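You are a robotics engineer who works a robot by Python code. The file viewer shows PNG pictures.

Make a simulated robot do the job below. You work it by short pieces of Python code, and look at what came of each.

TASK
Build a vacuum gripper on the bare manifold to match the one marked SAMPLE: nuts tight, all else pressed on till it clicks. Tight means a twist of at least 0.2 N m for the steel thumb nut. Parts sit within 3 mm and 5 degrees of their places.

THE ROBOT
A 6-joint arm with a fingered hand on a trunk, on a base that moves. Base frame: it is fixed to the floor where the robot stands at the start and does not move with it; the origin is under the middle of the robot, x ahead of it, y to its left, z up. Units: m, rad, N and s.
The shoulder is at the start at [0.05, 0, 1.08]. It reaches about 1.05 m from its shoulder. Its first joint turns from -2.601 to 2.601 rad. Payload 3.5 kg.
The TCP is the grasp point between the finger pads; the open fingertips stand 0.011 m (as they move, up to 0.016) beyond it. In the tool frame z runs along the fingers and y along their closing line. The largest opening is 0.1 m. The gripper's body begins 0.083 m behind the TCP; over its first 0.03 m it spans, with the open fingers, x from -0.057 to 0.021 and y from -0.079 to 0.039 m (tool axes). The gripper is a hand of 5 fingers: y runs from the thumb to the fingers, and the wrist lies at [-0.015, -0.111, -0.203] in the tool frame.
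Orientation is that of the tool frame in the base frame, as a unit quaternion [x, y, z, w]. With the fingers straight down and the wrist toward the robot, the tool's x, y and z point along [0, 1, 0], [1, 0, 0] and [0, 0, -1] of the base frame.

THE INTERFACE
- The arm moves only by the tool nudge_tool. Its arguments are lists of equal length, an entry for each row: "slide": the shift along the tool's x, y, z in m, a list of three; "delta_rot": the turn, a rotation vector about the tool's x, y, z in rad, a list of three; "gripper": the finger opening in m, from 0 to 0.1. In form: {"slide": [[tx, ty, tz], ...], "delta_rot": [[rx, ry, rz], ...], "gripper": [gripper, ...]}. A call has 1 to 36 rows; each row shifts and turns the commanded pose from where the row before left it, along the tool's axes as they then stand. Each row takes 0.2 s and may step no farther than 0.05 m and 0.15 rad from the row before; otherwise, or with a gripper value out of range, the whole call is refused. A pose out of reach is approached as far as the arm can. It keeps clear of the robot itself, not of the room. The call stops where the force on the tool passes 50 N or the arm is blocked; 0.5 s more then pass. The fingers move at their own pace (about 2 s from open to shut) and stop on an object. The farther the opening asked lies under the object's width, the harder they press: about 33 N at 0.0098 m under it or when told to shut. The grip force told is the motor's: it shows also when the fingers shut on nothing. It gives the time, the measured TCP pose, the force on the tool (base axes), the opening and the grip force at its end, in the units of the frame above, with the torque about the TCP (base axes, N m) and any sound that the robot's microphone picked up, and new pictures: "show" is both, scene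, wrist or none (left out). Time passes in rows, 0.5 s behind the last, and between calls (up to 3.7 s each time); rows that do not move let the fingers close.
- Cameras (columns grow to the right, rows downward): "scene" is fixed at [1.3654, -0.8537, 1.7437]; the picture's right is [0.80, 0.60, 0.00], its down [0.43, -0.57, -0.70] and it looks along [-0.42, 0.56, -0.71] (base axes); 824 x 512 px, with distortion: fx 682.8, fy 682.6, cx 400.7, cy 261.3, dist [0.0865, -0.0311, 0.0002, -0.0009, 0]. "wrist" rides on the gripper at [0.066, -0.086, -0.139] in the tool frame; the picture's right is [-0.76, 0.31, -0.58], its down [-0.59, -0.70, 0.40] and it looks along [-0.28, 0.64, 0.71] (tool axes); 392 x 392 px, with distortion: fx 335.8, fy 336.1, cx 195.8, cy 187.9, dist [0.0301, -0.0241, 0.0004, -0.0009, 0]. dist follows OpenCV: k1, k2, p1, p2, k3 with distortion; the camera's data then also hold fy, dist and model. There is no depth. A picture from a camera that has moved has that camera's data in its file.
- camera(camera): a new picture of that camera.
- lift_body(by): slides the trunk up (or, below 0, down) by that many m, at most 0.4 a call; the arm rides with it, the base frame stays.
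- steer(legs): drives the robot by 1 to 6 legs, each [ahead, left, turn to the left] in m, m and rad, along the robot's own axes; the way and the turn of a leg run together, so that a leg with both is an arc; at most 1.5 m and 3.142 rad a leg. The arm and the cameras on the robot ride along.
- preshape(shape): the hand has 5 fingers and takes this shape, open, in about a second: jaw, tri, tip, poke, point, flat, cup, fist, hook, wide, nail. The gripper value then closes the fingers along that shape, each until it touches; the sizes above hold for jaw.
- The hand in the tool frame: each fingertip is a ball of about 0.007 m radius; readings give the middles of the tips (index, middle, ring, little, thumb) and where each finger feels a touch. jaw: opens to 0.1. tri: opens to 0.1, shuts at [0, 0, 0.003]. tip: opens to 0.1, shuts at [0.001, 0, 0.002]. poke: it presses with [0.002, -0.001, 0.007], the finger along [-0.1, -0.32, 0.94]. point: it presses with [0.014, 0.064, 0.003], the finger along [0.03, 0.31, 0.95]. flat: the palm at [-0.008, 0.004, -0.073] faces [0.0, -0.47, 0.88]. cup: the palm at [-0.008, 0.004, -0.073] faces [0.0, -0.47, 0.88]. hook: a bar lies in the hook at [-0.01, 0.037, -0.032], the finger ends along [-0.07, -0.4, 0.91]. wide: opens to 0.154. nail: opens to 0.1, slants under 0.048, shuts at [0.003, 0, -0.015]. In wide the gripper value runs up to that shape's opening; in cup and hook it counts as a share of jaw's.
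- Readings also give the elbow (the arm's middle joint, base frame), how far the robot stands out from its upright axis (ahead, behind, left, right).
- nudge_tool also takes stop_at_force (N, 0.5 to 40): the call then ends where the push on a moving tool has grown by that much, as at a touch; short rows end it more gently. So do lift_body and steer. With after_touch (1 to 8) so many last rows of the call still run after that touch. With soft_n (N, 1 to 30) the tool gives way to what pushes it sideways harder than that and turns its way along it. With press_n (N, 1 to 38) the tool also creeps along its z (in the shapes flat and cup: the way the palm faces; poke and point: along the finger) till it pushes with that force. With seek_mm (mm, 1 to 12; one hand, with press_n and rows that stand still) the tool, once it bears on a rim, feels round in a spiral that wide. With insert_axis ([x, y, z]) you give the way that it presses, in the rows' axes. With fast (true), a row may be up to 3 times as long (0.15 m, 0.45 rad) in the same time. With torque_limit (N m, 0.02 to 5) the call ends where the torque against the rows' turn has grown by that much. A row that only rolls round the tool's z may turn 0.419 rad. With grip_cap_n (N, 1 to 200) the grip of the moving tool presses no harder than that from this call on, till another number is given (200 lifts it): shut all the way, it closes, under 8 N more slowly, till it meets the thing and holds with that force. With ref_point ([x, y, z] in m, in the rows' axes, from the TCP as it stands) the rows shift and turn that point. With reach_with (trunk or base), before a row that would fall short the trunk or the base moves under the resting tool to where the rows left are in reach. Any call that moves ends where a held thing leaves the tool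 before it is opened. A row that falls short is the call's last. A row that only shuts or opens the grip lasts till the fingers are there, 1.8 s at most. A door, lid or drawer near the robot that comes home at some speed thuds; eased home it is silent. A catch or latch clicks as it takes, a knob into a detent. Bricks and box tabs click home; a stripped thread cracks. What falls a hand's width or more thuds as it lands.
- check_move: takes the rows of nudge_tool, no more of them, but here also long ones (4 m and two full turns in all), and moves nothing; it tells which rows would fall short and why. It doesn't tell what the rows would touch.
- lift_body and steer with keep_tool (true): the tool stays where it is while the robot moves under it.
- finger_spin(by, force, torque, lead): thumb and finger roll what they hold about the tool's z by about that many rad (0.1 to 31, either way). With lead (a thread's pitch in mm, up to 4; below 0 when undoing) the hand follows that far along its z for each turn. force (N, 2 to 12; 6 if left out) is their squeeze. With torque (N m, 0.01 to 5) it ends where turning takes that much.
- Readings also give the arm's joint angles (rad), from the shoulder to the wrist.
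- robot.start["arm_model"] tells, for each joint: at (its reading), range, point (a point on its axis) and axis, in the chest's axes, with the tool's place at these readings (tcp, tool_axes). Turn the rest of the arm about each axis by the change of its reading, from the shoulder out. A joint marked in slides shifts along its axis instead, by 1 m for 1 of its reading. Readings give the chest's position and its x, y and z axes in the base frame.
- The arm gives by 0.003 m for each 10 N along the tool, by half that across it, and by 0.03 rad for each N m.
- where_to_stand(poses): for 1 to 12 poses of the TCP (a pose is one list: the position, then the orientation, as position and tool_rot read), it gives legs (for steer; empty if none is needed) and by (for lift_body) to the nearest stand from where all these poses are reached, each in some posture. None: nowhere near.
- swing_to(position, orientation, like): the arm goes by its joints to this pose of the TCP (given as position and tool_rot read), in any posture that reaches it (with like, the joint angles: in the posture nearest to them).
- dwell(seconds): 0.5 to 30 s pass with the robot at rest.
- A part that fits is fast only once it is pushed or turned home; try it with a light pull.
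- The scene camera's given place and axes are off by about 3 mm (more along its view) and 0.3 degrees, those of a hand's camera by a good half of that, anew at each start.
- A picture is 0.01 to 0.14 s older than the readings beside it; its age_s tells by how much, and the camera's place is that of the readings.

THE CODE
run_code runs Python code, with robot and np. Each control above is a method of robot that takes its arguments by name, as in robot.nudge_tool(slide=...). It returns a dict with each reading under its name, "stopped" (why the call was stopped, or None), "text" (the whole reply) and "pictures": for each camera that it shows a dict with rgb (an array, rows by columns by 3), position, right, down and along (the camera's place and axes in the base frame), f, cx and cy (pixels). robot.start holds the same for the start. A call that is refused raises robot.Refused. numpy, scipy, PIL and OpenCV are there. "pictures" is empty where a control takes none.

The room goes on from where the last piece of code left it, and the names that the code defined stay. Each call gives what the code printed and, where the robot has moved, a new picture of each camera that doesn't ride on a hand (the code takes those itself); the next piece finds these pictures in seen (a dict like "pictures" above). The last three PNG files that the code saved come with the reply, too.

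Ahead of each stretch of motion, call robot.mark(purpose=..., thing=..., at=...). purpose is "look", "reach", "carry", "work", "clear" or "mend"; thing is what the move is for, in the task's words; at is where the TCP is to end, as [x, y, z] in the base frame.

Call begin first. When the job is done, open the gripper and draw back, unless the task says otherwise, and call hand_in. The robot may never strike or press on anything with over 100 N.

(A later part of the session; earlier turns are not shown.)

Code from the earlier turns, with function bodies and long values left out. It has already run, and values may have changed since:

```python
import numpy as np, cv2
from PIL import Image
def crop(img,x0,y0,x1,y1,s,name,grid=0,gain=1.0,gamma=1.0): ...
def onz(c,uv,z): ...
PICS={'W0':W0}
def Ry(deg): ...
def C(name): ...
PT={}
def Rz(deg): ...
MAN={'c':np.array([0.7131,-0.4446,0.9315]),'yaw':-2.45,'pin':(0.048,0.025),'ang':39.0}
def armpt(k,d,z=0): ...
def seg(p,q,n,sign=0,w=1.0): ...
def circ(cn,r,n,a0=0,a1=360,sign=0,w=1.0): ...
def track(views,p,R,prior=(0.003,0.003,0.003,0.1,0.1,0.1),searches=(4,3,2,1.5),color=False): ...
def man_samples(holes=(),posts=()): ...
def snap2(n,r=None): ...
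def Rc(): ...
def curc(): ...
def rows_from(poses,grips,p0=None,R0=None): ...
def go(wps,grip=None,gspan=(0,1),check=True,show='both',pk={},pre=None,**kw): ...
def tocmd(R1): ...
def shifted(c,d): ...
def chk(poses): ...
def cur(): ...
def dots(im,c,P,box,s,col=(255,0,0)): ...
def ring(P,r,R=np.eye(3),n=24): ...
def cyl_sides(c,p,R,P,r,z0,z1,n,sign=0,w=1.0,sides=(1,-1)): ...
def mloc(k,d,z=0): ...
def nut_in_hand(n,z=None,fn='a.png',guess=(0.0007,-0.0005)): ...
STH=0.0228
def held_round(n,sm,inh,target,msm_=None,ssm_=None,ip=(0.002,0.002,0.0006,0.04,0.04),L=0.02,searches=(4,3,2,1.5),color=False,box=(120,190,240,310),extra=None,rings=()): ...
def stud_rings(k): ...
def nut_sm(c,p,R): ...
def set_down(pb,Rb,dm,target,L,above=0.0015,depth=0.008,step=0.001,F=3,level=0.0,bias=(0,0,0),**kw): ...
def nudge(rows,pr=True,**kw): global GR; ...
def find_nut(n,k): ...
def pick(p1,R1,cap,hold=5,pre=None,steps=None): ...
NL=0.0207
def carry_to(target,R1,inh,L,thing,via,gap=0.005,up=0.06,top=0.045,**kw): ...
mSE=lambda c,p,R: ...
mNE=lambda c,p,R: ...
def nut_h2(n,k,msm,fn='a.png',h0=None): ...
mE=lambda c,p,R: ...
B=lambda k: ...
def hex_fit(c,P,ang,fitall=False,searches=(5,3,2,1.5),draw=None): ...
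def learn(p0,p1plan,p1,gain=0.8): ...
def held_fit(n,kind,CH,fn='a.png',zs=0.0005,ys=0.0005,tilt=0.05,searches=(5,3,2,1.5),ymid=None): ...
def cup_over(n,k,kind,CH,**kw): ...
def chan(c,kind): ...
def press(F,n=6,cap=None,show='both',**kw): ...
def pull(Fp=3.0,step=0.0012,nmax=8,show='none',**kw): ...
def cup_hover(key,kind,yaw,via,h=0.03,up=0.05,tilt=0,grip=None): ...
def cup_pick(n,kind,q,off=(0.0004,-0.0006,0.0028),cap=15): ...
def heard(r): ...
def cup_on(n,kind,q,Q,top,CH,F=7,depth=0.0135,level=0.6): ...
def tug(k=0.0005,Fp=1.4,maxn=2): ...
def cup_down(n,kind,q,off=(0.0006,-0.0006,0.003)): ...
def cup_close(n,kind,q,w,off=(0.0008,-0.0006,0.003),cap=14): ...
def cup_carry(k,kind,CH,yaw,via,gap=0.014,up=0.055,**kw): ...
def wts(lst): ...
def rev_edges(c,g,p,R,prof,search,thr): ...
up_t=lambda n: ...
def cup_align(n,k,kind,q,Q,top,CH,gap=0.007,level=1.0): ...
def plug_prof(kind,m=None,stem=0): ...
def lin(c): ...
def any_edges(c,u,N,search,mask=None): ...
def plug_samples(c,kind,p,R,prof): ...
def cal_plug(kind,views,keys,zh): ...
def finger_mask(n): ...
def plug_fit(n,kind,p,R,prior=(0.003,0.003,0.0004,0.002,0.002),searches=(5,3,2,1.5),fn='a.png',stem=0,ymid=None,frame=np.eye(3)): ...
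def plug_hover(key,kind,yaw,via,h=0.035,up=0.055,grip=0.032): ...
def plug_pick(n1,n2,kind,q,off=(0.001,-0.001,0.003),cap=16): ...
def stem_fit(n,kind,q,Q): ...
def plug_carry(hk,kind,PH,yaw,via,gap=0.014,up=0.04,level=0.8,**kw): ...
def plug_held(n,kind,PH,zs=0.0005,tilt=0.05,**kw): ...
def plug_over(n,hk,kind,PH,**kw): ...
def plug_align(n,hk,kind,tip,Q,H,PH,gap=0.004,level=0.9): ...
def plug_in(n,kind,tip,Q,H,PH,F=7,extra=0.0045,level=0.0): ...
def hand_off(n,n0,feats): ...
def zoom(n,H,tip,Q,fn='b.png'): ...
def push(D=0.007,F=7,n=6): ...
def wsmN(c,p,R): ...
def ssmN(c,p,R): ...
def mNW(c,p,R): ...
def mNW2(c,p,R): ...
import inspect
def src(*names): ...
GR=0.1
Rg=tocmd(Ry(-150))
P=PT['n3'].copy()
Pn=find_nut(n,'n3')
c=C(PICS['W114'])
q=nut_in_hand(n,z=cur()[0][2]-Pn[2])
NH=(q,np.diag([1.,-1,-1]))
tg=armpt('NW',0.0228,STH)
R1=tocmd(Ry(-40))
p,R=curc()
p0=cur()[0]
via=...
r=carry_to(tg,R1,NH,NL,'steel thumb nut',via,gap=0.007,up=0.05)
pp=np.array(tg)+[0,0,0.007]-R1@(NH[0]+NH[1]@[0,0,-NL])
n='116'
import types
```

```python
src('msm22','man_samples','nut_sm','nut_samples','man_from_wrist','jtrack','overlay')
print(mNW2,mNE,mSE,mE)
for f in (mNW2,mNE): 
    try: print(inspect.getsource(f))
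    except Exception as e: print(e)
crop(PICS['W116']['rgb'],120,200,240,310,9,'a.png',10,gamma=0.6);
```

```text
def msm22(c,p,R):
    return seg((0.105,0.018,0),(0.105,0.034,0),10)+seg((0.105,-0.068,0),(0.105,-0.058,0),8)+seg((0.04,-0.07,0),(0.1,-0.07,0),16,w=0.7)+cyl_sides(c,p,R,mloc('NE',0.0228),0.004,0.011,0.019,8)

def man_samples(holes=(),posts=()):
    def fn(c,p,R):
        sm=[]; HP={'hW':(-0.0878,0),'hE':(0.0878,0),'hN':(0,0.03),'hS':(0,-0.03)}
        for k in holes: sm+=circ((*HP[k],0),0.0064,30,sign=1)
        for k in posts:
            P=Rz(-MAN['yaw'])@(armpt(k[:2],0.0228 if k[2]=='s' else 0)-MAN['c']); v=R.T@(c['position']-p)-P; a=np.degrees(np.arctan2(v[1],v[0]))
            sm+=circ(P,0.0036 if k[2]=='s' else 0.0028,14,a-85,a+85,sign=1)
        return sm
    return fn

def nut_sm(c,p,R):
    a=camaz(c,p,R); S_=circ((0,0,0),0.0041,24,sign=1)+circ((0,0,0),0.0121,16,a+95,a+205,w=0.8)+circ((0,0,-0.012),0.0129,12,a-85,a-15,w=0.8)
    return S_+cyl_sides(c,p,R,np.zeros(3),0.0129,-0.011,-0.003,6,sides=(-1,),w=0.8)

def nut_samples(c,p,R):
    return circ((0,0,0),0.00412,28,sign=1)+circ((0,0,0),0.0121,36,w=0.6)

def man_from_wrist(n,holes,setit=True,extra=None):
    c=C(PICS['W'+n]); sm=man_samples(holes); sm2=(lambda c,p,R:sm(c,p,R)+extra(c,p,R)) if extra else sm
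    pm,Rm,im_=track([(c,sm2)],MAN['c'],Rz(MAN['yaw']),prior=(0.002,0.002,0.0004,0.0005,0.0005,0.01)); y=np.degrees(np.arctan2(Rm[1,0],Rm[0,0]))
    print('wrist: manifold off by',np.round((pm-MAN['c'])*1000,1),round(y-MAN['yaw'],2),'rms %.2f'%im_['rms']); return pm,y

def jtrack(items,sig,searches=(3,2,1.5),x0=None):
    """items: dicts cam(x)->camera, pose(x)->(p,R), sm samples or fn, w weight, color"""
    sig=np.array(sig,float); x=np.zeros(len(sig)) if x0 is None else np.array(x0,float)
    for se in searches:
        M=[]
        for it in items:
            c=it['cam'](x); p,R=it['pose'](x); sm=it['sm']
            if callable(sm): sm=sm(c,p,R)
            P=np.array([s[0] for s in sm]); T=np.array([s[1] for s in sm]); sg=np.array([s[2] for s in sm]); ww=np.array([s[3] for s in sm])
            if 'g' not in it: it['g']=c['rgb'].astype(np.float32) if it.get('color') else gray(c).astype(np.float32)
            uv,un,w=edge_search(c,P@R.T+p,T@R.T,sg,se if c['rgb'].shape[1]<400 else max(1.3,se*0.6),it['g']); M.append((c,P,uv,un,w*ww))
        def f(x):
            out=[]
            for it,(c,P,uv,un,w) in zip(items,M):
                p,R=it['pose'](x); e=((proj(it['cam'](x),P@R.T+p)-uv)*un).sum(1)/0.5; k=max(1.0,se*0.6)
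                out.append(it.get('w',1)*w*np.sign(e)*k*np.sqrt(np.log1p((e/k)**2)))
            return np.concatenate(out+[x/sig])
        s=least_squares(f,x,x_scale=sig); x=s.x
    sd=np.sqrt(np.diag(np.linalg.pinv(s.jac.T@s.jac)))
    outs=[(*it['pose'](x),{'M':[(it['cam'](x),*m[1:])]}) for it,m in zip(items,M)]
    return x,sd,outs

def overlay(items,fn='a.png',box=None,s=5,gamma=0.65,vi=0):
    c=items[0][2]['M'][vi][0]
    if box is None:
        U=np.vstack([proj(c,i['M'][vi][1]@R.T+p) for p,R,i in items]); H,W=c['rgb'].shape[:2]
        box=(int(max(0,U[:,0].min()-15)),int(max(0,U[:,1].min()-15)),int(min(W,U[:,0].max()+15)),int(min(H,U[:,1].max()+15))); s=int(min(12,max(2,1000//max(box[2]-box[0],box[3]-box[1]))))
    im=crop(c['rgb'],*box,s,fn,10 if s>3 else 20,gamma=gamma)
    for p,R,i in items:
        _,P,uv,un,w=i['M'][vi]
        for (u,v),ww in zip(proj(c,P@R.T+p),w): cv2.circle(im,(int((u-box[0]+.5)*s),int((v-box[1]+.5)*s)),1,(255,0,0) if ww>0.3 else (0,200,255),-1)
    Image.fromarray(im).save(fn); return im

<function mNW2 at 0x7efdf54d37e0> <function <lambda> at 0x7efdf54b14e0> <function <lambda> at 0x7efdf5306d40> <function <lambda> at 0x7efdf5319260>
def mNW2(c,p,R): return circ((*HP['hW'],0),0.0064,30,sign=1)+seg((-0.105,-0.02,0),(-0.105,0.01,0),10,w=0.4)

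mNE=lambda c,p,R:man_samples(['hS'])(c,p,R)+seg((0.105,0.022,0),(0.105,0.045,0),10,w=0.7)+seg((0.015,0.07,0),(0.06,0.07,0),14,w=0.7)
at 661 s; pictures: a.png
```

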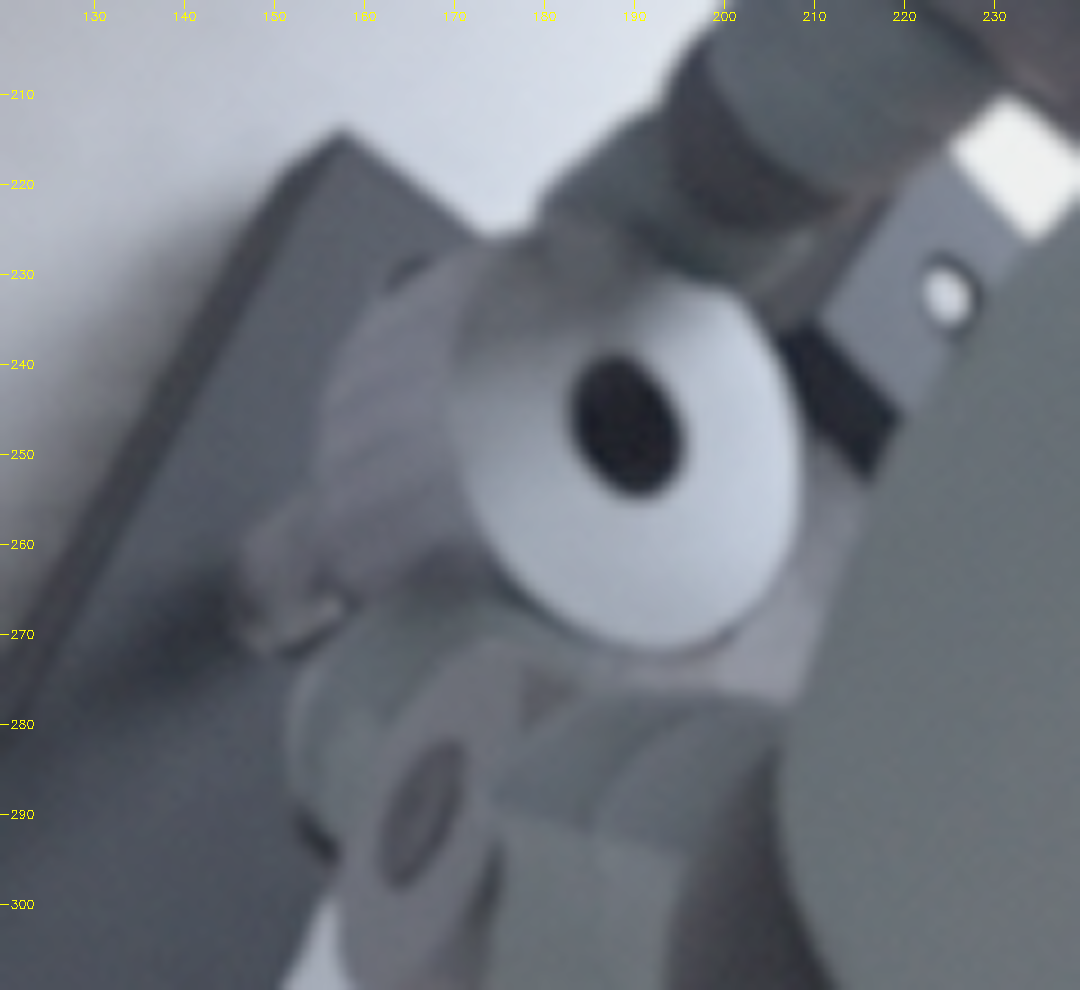

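```python
def mNW3(c,p,R):
    return man_samples(['hN'])(c,p,R)+circ((0,-0.03,0),0.0064,16,20,250,sign=1,w=0.5)+seg((-0.06,0.07,0),(0.05,0.07,0),20,w=0.6)+seg((0.0,-0.07,0),(0.06,-0.07,0),10,w=0.5)+seg((-0.105,0.0,0),(-0.105,0.03,0),10,w=0.5)
def mNW3b(c,p,R): return mNW3(c,p,R)+cyl_sides(c,p,R,mloc('NW',0.0228),0.004,0.0105,0.014,6,w=0.8)
pb,Rb,dm,NH2=held_round('116',nut_sm,NH,tg,msm_=mNW3,L=NL,rings=stud_rings('NW'))
```

```text
hand offset [-0.  -0.2  0.1] in hand [ 2.   1.3 -2.6] tilt in hand [0.1 1.2 0. ] sd [ 0.3  0.4  0.5 26.6 22.6]
lower end - target mm [-0.53  0.25  5.15] axis [-0.016 -0.007  1.   ]
at 661 s; pictures: a.png, b.png
```

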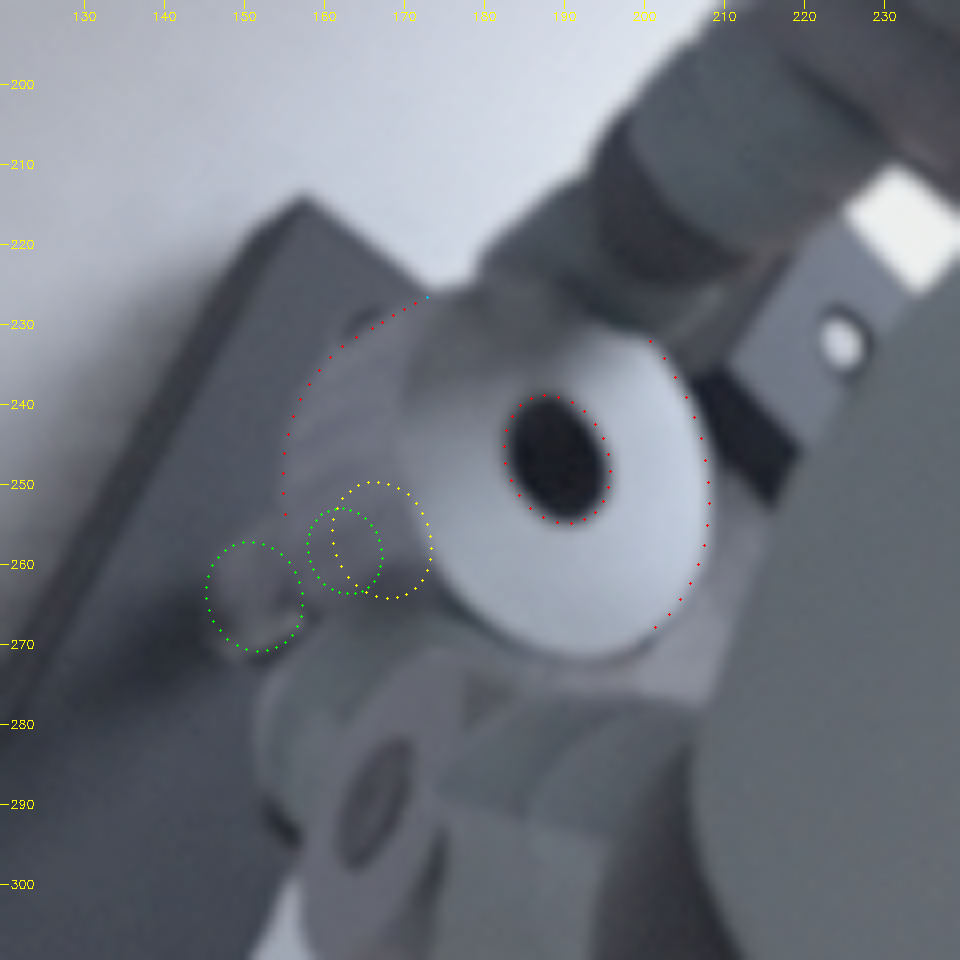

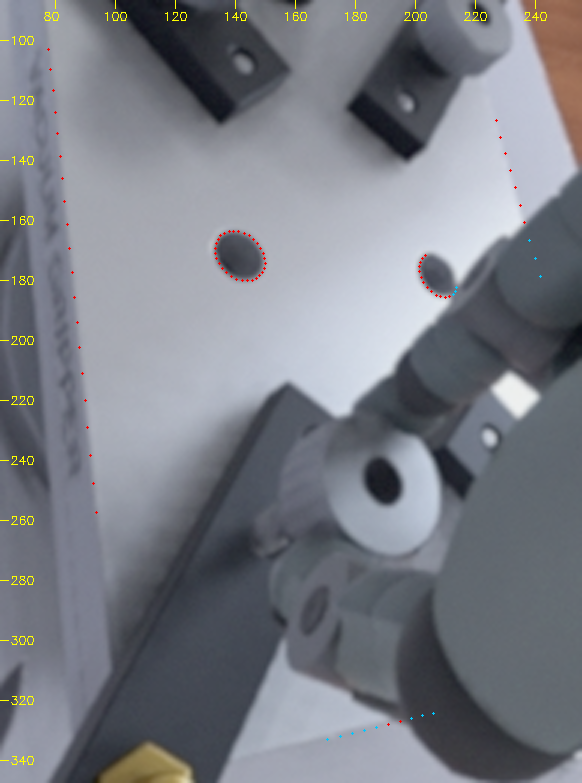

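```python
NH=NH2
r=set_down(pb,Rb,dm,tg,NL,depth=0.0095)
n='117'; snap2(n,r); h,qn=nut_h2(n,'NW',mNW3)
```

```text
tcp z with the lower end at the target 0.9729
t 663.6 p [ 0.6372 -0.4021  0.972 ] yaw -40.20 zaxis [ 0.0042 -0.0091 -0.9999] F [-0.4, 0.3, 0.7] M [0.0, 0.03, -0.01] open 0.0186 g 14.8 stopped stopped in row 9: the force on the tool changed by as much as was asked; the commanded pose now lies on the row's line, as far along as the tool got
    fingertips: [[0.0027, 0.017, 0.0038], [-0.0079, -0.0155, -0.0488], [-0.0237, -0.0178, -0.0552], [-0.0317, -0.0167, -0.0627], [0.0009, -0.0172, 0.0036]]
    touch: [[0.0021, 0.0131, 0.0044], -, -, -, [0.0009, -0.0117, 0.0029]]
    joint angles: [0.279, 1.527, 0.0, 0.309, 0.614, -1.272, -1.25]
    joints allow a turn about the tool's z of: [2.443, -0.175]
    stopped in row 9: the force on the tool changed by as much as was asked; the commanded pose now lies on the row's line, as far along as the tool got
man off [ 0.2 -0.  -0.3] nut top over plate 41.61 mm, off axis 1.24, r 4.10 e 0.16 in tool [ 1.2  2.1 -1.6]
at 664 s; pictures: scene, a.png
```

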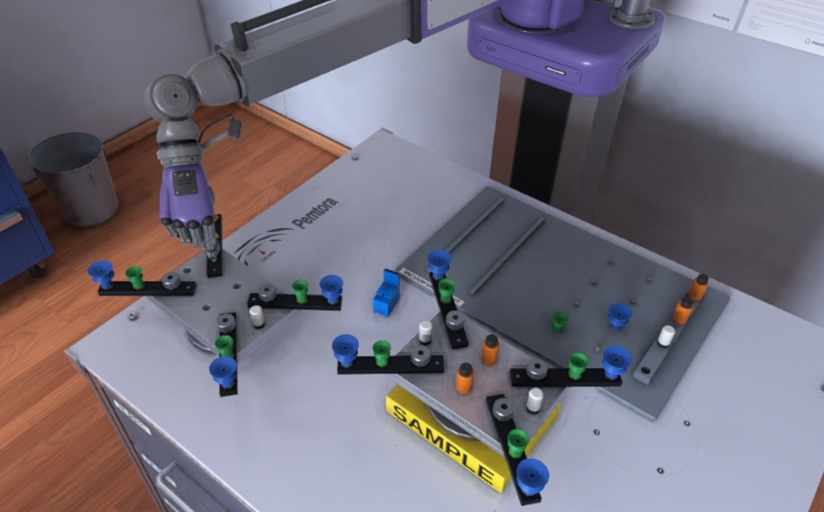

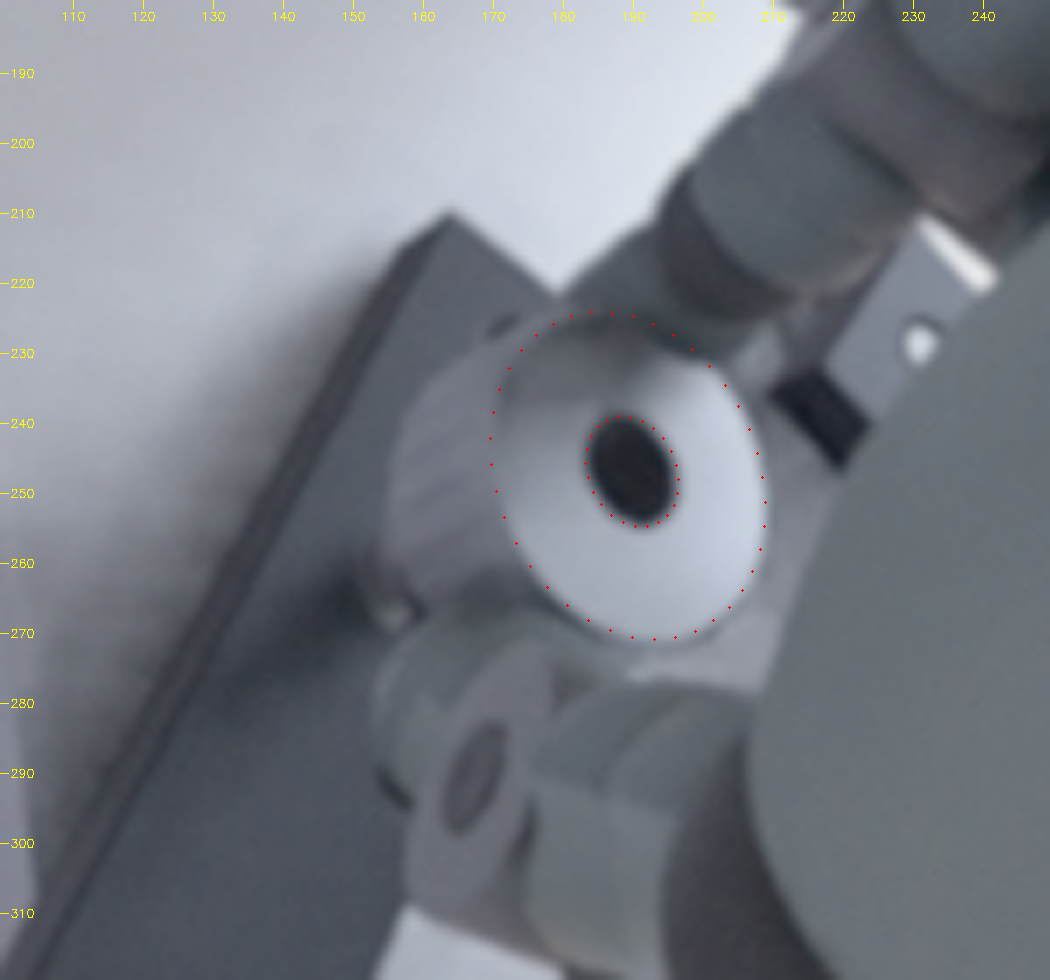

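```python
pb,Rb,dm,NH2=held_round('117',nut_sm,NH,tg,msm_=mNW3,L=NL,rings=stud_rings('NW'))
print(dm)
```

```text
hand offset [-0.  -0.1  0.1] in hand [ 1.8  1.5 -2.7] tilt in hand [0.3 1.6 0. ] sd [ 0.3  0.4  0.5 26.6 22.3]
lower end - target mm [-0.79  0.78 -1.07] axis [-0.018 -0.016  1.   ]
[ 0.      0.0001 -0.0001]
at 664 s; pictures: a.png, b.png
```

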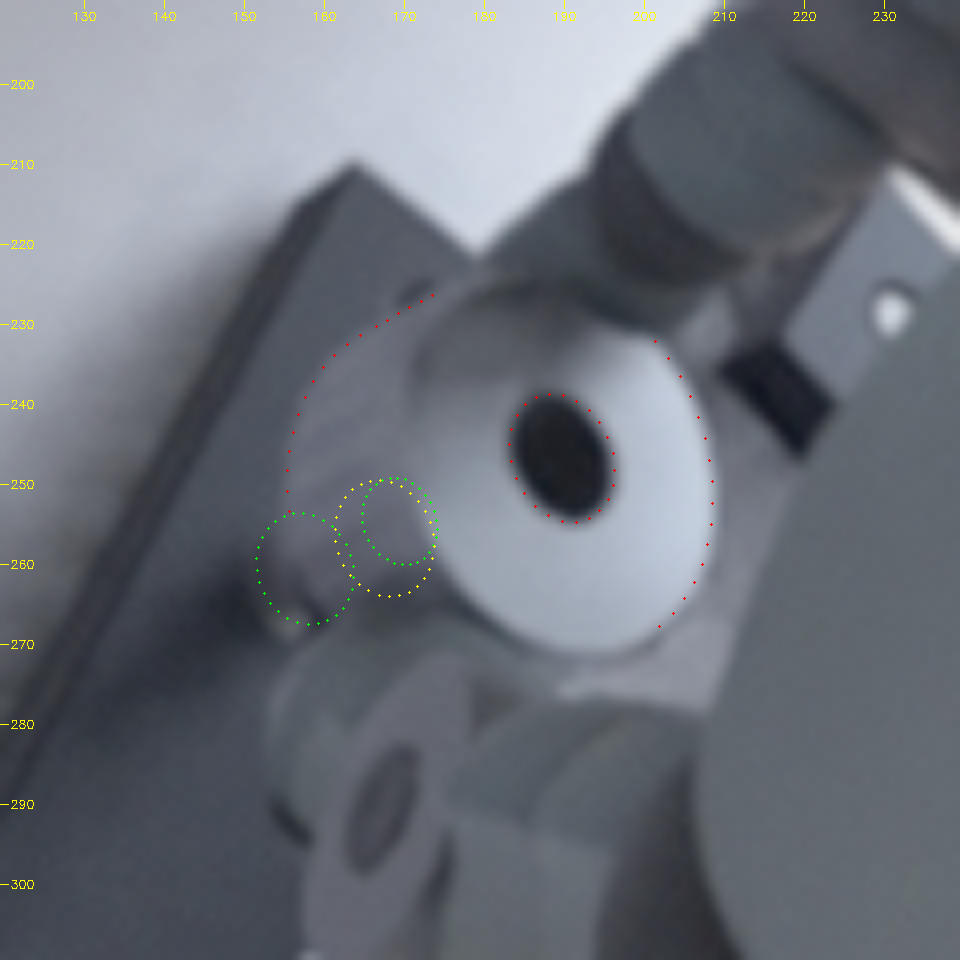

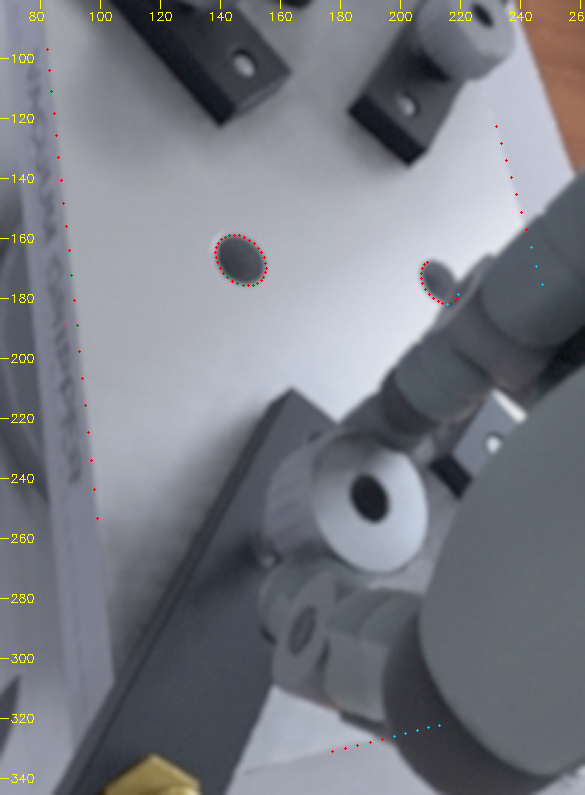

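```python
NH=NH2; p,R=curc(); d=np.array([0.0008,-0.0009,0])
poses=[(p+d*0.6+[0,0,0.0004],R),(p+d+[0,0,0.0004],R)]+[(p+d+[0,0,0.0004-0.001*(i+1)],R) for i in range(9)]
r=nudge(rows_from(poses,[GR]*len(poses)),stop_at_force=3,show='both')
n='118'; snap2(n,r); pb,Rb,dm,NH2=held_round(n,nut_sm,NH,tg,msm_=mNW3,L=NL,rings=stud_rings('NW'))
h,qn=nut_h2(n,'NW',mNW3,fn='b.png')
```

```text
t 665.2 p [ 0.6378 -0.4024  0.9716] yaw -40.20 zaxis [ 0.0042 -0.0091 -0.9999] F [-0.5, -0.3, 1.0] M [0.01, 0.0, -0.01] open 0.0198 g 15.4 stopped stopped in row 6: the force on the tool changed by as much as was asked; the commanded pose now lies on the row's line, as far along as the tool got
    fingertips: [[0.0003, 0.0166, 0.0028], [-0.0079, -0.0155, -0.0488], [-0.0237, -0.0178, -0.0552], [-0.0317, -0.0167, -0.0627], [0.0009, -0.0172, 0.0036]]
    touch: [[0.001, 0.0132, 0.0032], -, -, -, [0.0011, -0.0119, 0.0028]]
    joint angles: [0.279, 1.527, 0.0, 0.311, 0.614, -1.272, -1.248]
    joints allow a turn about the tool's z of: [2.443, -0.175]
    stopped in row 6: the force on the tool changed by as much as was asked; the commanded pose now lies on the row's line, as far along as the tool got
hand offset [-0.2 -0.3  0.1] in hand [ 1.1  0.9 -2.9] tilt in hand [ 0.1  2.  -0. ] sd [ 0.3  0.4  0.5 27.  22.8]
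lower end - target mm [-1.21  0.01 -0.81] axis [-0.027 -0.019  0.999]
man off [ 0.4  0.4 -0.1] nut top over plate 42.68 mm, off axis 2.09, r 4.12 e 0.14 in tool [ 1.   0.8 -2.9]
at 665 s; pictures: scene, a.png, b.png
```

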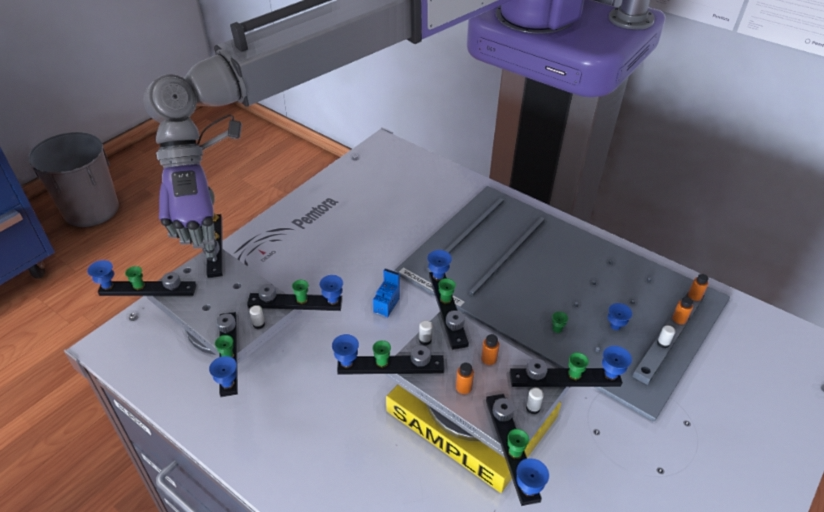

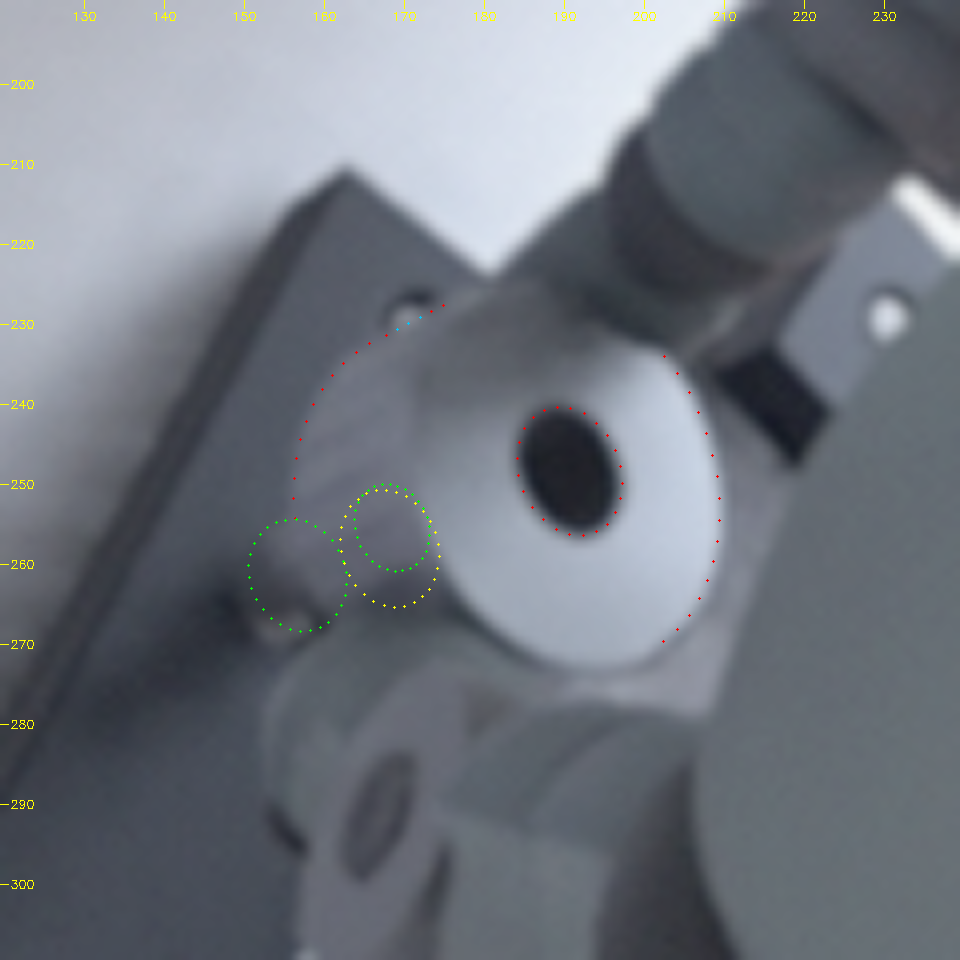

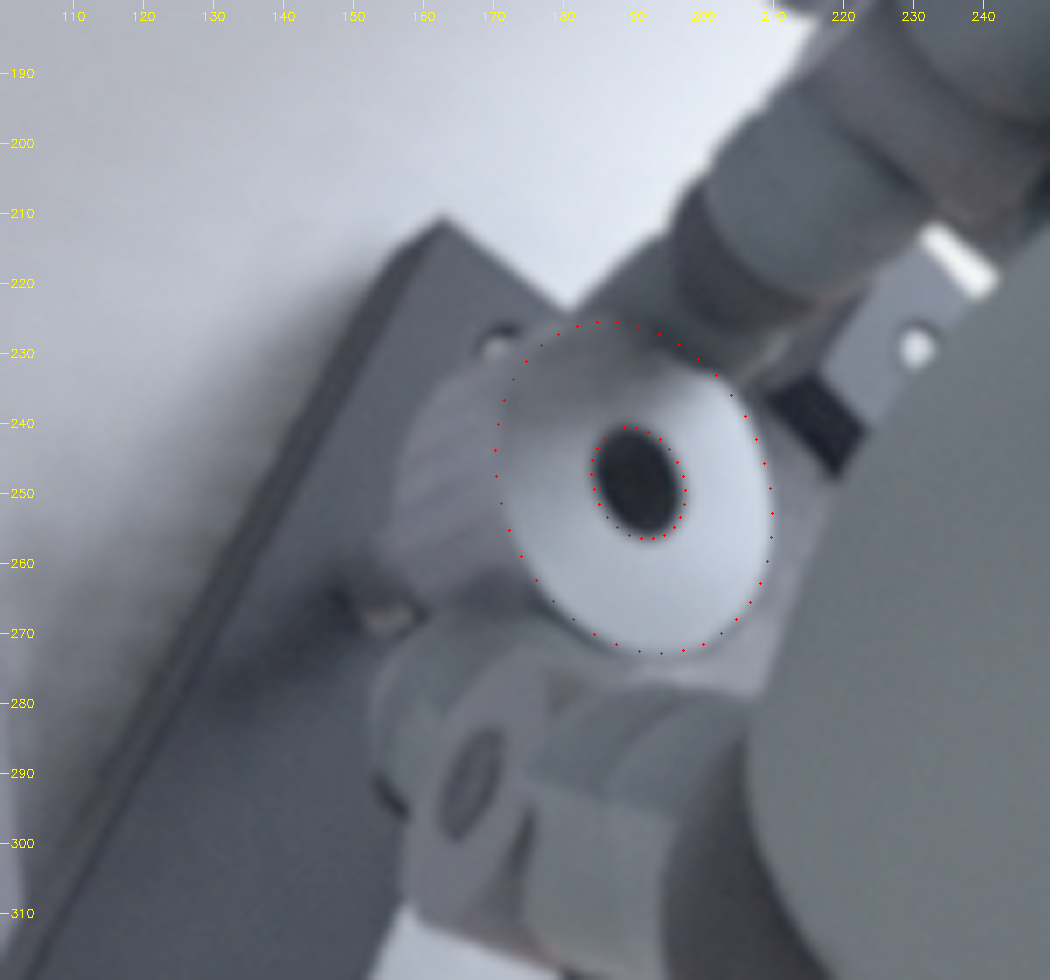

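```python
def show_stud(n,msm,box,fn,off=(0,0),s=14):
    c=C(PICS['W'+n]); pm,Rm,im_=track([(c,msm)],MAN['c'],Rz(MAN['yaw']),prior=(0.002,0.002,0.0005,0.0005,0.0005,0.003)); c=shifted(c,-(pm-MAN['c']))
    print(n,'man off',np.round((pm-MAN['c'])*1000,2),'dyaw',np.degrees(np.arctan2(Rm[1,0],Rm[0,0]))-MAN['yaw'])
    im=crop(c['rgb'],*box,s,fn,5,gamma=0.5); o=np.array([off[0],off[1],0])
    for z,rr in((0.0095,0.004),(0.0215,0.004),(STH,0.003)): dots(im,c,ring(armpt('NW',0.0228,z)+o,rr,n=30),box,s,(0,255,0))
    dots(im,c,ring(armpt('NW',0,0.0095)+o,0.0025,n=20),box,s,(255,0,0))
    Image.fromarray(im).save(fn); return c
c112=show_stud('112',mNW2,(95,190,170,250),'a.png')
c116=show_stud('116',mNW3,(130,220,190,285),'b.png')
c118=show_stud('118',mNW3,(130,220,190,285),'c.png')
```

```text
112 man off [-0.94 -0.51 -0.1 ] dyaw 0.01144531460970466
116 man off [ 0.73 -0.41 -1.28] dyaw -0.024865226995625545
118 man off [ 0.42  0.39 -0.09] dyaw -0.04703021281013964
at 665 s; pictures: a.png, b.png, c.png
```

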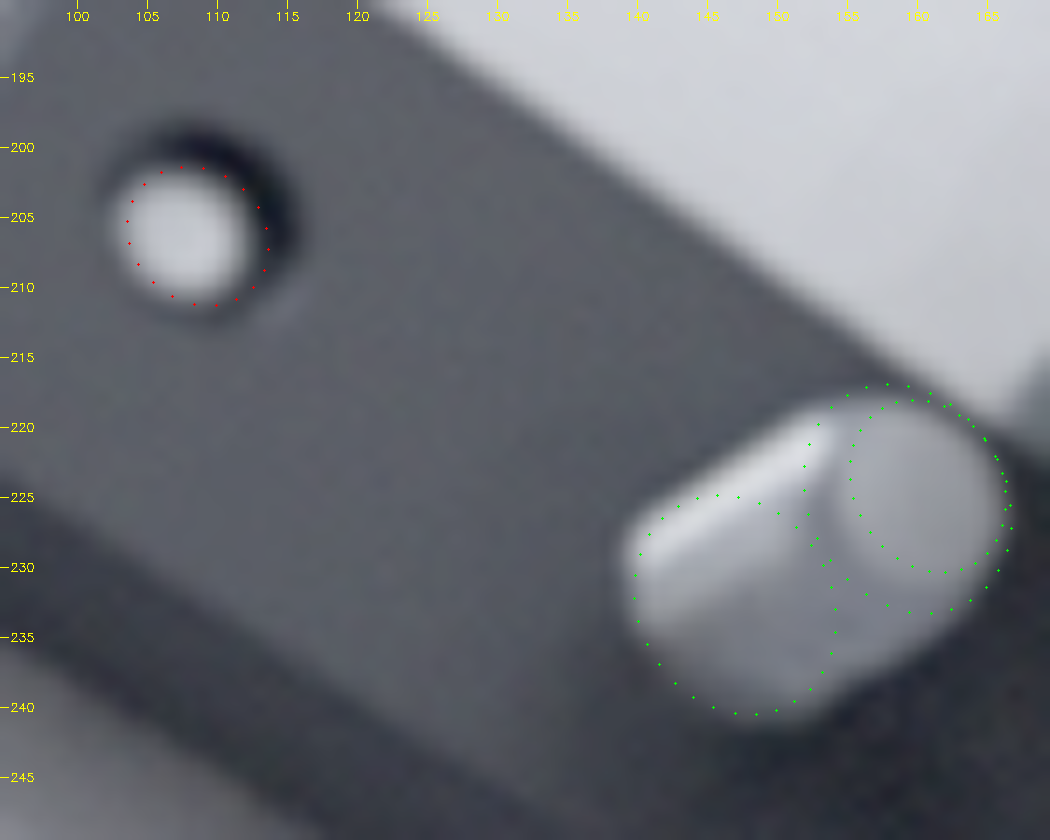

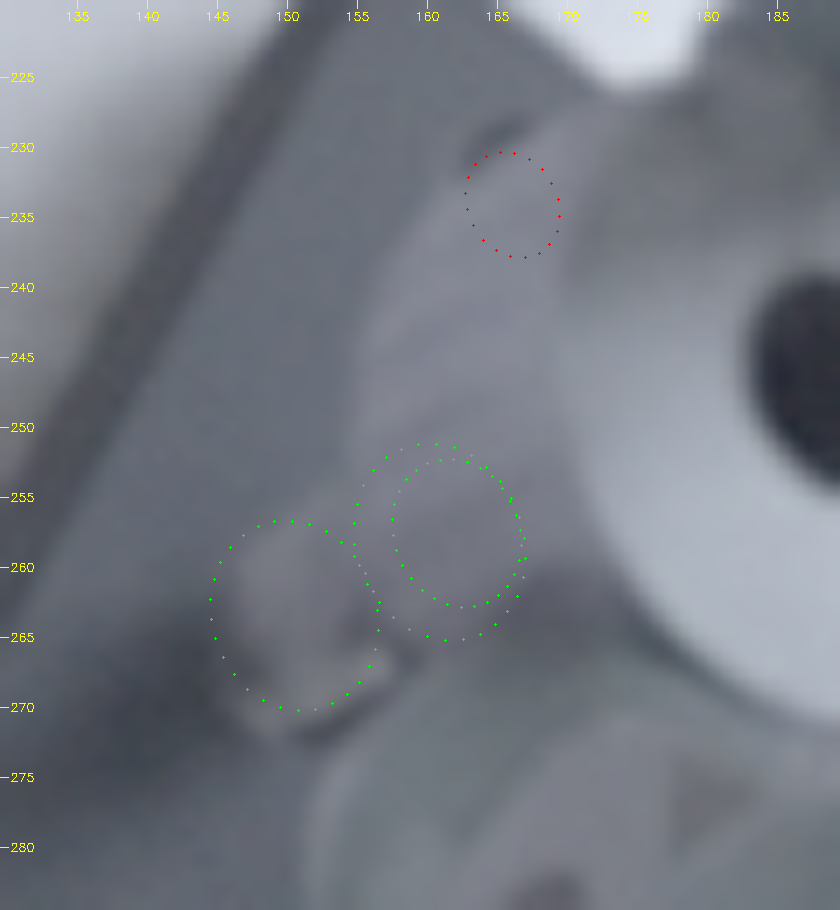

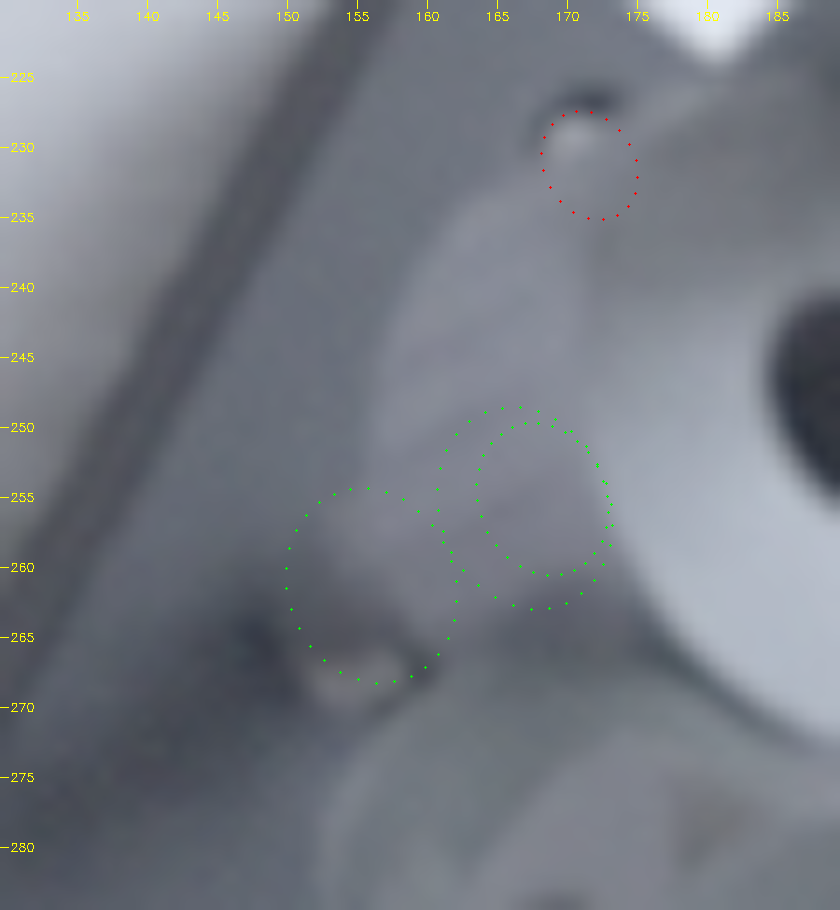

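```python
NH=NH2; p,R=curc(); d=np.array([0.0008,-0.0001,0])
robot.mark(purpose='mend',thing='steel thumb nut',at=[float(p[0]+d[0]),float(p[1]+d[1]),float(p[2]-0.0065)])
poses=[(p+[0,0,0.0015],R),(p+d+[0,0,0.0022],R)]
r=nudge(rows_from(poses,[GR]*len(poses)),show='both')
n='119'; snap2(n,r); pb,Rb,dm,NH2=held_round(n,nut_sm,NH,tg,msm_=mNW3,L=NL,rings=stud_rings('NW'))
c=show_stud(n,mNW3,(130,220,190,285),'b.png')
im=np.array(Image.open('b.png')); c0=shifted(C(PICS['W'+n]),-dm)
dots(im,c0,ring(pb+Rb@[0,0,-NL],0.0075,Rb,n=40),(130,220,190,285),14,(255,255,0)); Image.fromarray(im).save('c.png')
```

```text
t 665.9 p [ 0.6405 -0.4026  0.9728] yaw -40.20 zaxis [ 0.0042 -0.0091 -0.9999] F [-0.2, 0.0, -1.5] M [-0.03, 0.03, 0.0] open 0.0198 g 15.2 stopped None
    fingertips: [[0.0003, 0.0166, 0.0028], [-0.0079, -0.0155, -0.0488], [-0.0237, -0.0178, -0.0552], [-0.0317, -0.0167, -0.0627], [0.0015, -0.018, 0.003]]
    touch: [[0.0006, 0.013, 0.0027], -, -, -, [0.0003, -0.0122, 0.0031]]
    joint angles: [0.278, 1.531, 0.0, 0.309, 0.614, -1.274, -1.246]
    joints allow a turn about the tool's z of: [2.443, -0.175]
hand offset [-0.4 -0.2 -0.1] in hand [ 1.3  0.7 -3. ] tilt in hand [ 0.2  1.6 -0. ] sd [ 0.3  0.4  0.5 26.7 22.5]
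lower end - target mm [0.53 0.4  0.76] axis [-0.018 -0.013  1.   ]
119 man off [ 1.3  -0.06 -0.57] dyaw -0.005191305222618681
at 666 s; pictures: scene, a.png, b.png, c.png
```

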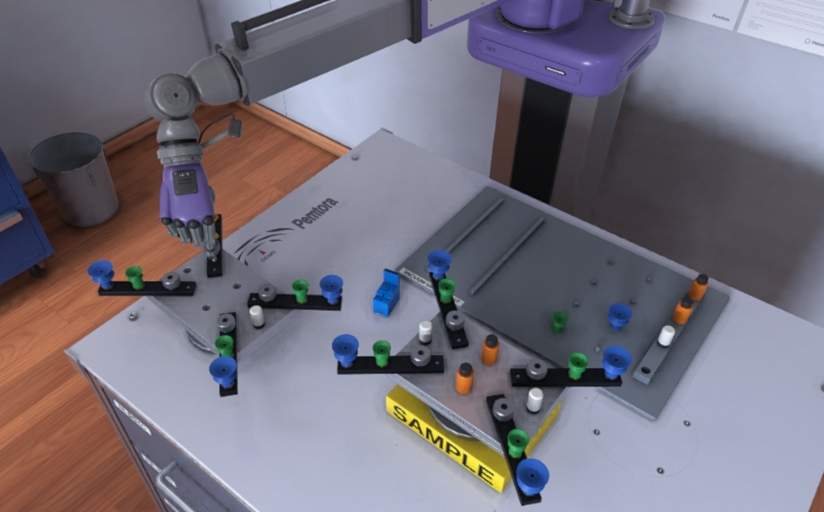

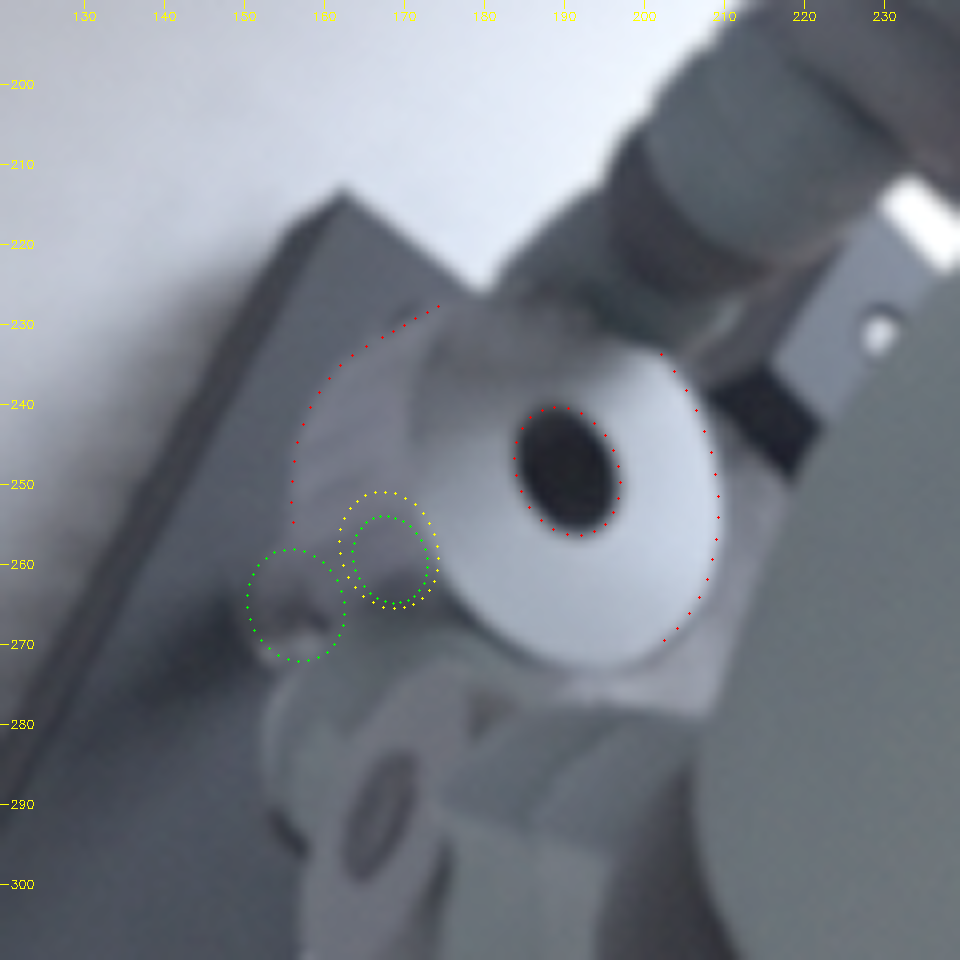

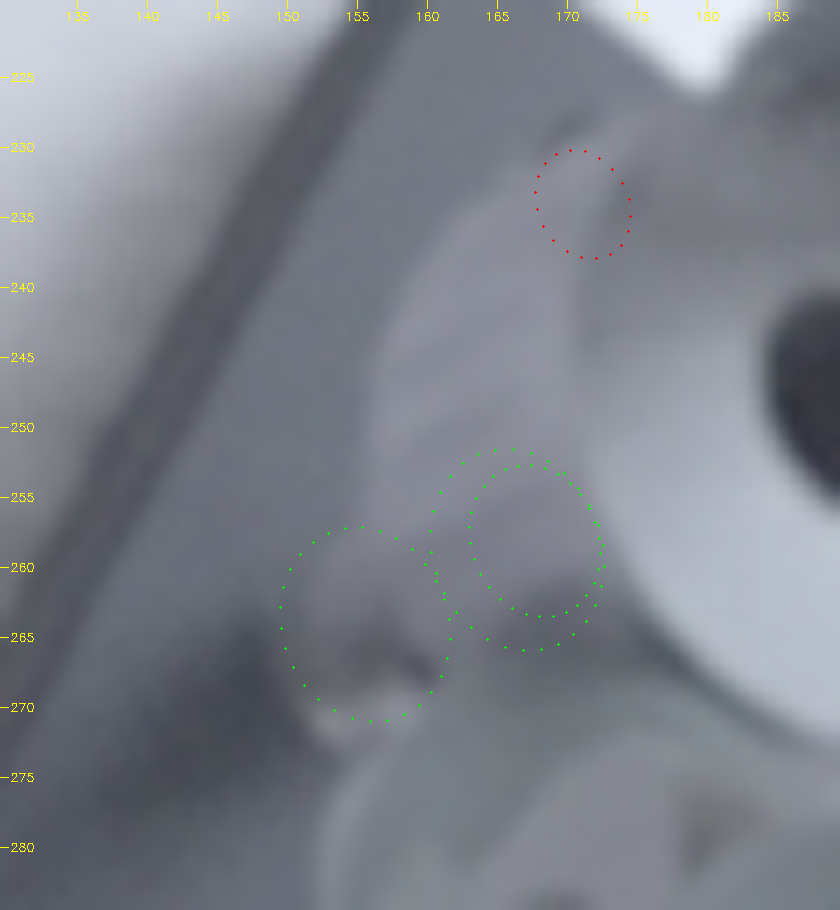

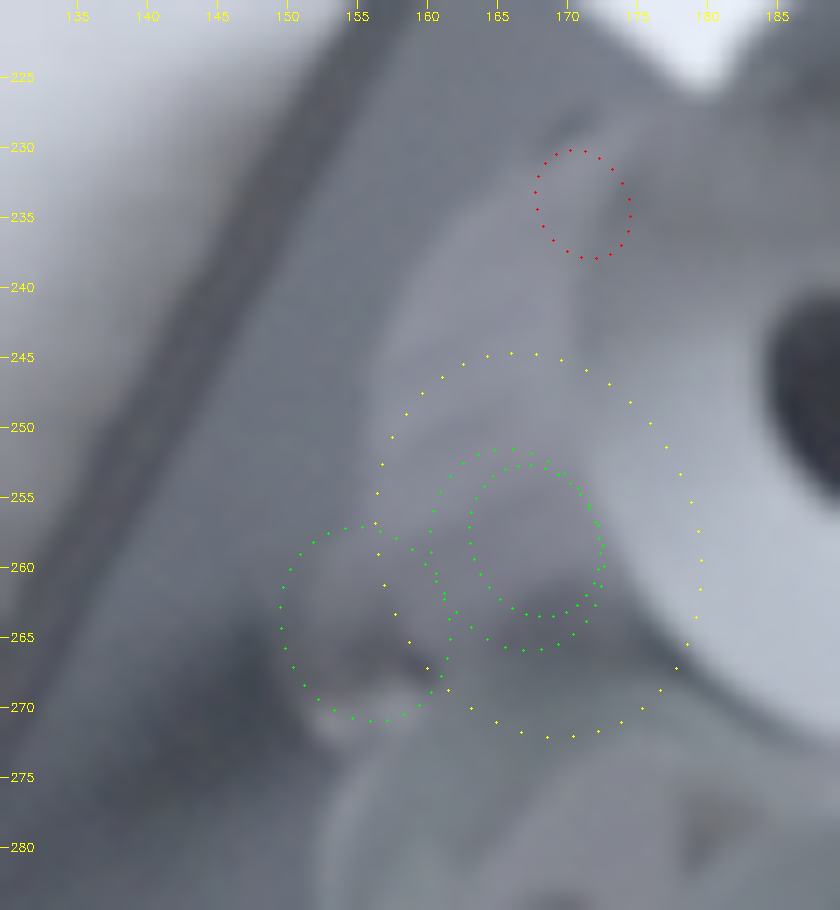

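```python
NH=NH2; p,R=curc(); d=np.array([0.0,-0.0006,0])
robot.mark(purpose='carry',thing='steel thumb nut',at=[float(p[0]+d[0]),float(p[1]+d[1]),float(p[2]-0.008)])
poses=[(p+d,R)]+[(p+d+[0,0,-0.001*(i+1)],R) for i in range(10)]
r=nudge(rows_from(poses,[GR]*len(poses)),stop_at_force=3.5,show='both')
n='120'; snap2(n,r); pb,Rb,dm,NH2=held_round(n,nut_sm,NH,tg,msm_=mNW3,L=NL,rings=stud_rings('NW'))
h,qn=nut_h2(n,'NW',mNW3,fn='b.png')
```

```text
t 668.4 p [ 0.6396 -0.4038  0.9638] yaw -40.20 zaxis [ 0.0042 -0.0091 -0.9999] F [0.5, 0.5, 2.0] M [0.0, -0.02, 0.06] open 0.0235 g 15.6 stopped None
    fingertips: [[0.0012, 0.0163, 0.003], [-0.0079, -0.0155, -0.0488], [-0.0237, -0.0178, -0.0552], [-0.0317, -0.0167, -0.0627], [-0.0003, -0.0182, 0.0027]]
    touch: [[0.0021, 0.0119, 0.0032], -, -, -, [0.0012, -0.0125, 0.003]]
    joint angles: [0.276, 1.518, 0.0, 0.311, 0.616, -1.264, -1.253]
    joints allow a turn about the tool's z of: [2.443, -0.175]
hand offset [-0.1 -0.2  0.1] in hand [ 1.6  0.3 -3.1] tilt in hand [-0.8  1.5 -0. ] sd [ 0.3  0.4  0.5 27.1 22.1]
lower end - target mm [ 0.93 -0.49 -8.36] axis [-0.032 -0.003  0.999]
man off [ 0.4 -0.1 -0.6] nut top over plate 35.94 mm, off axis 0.18, r 4.12 e 0.08 in tool [ 1.7 -0.  -3.4]
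at 668 s; pictures: scene, a.png, b.png
```

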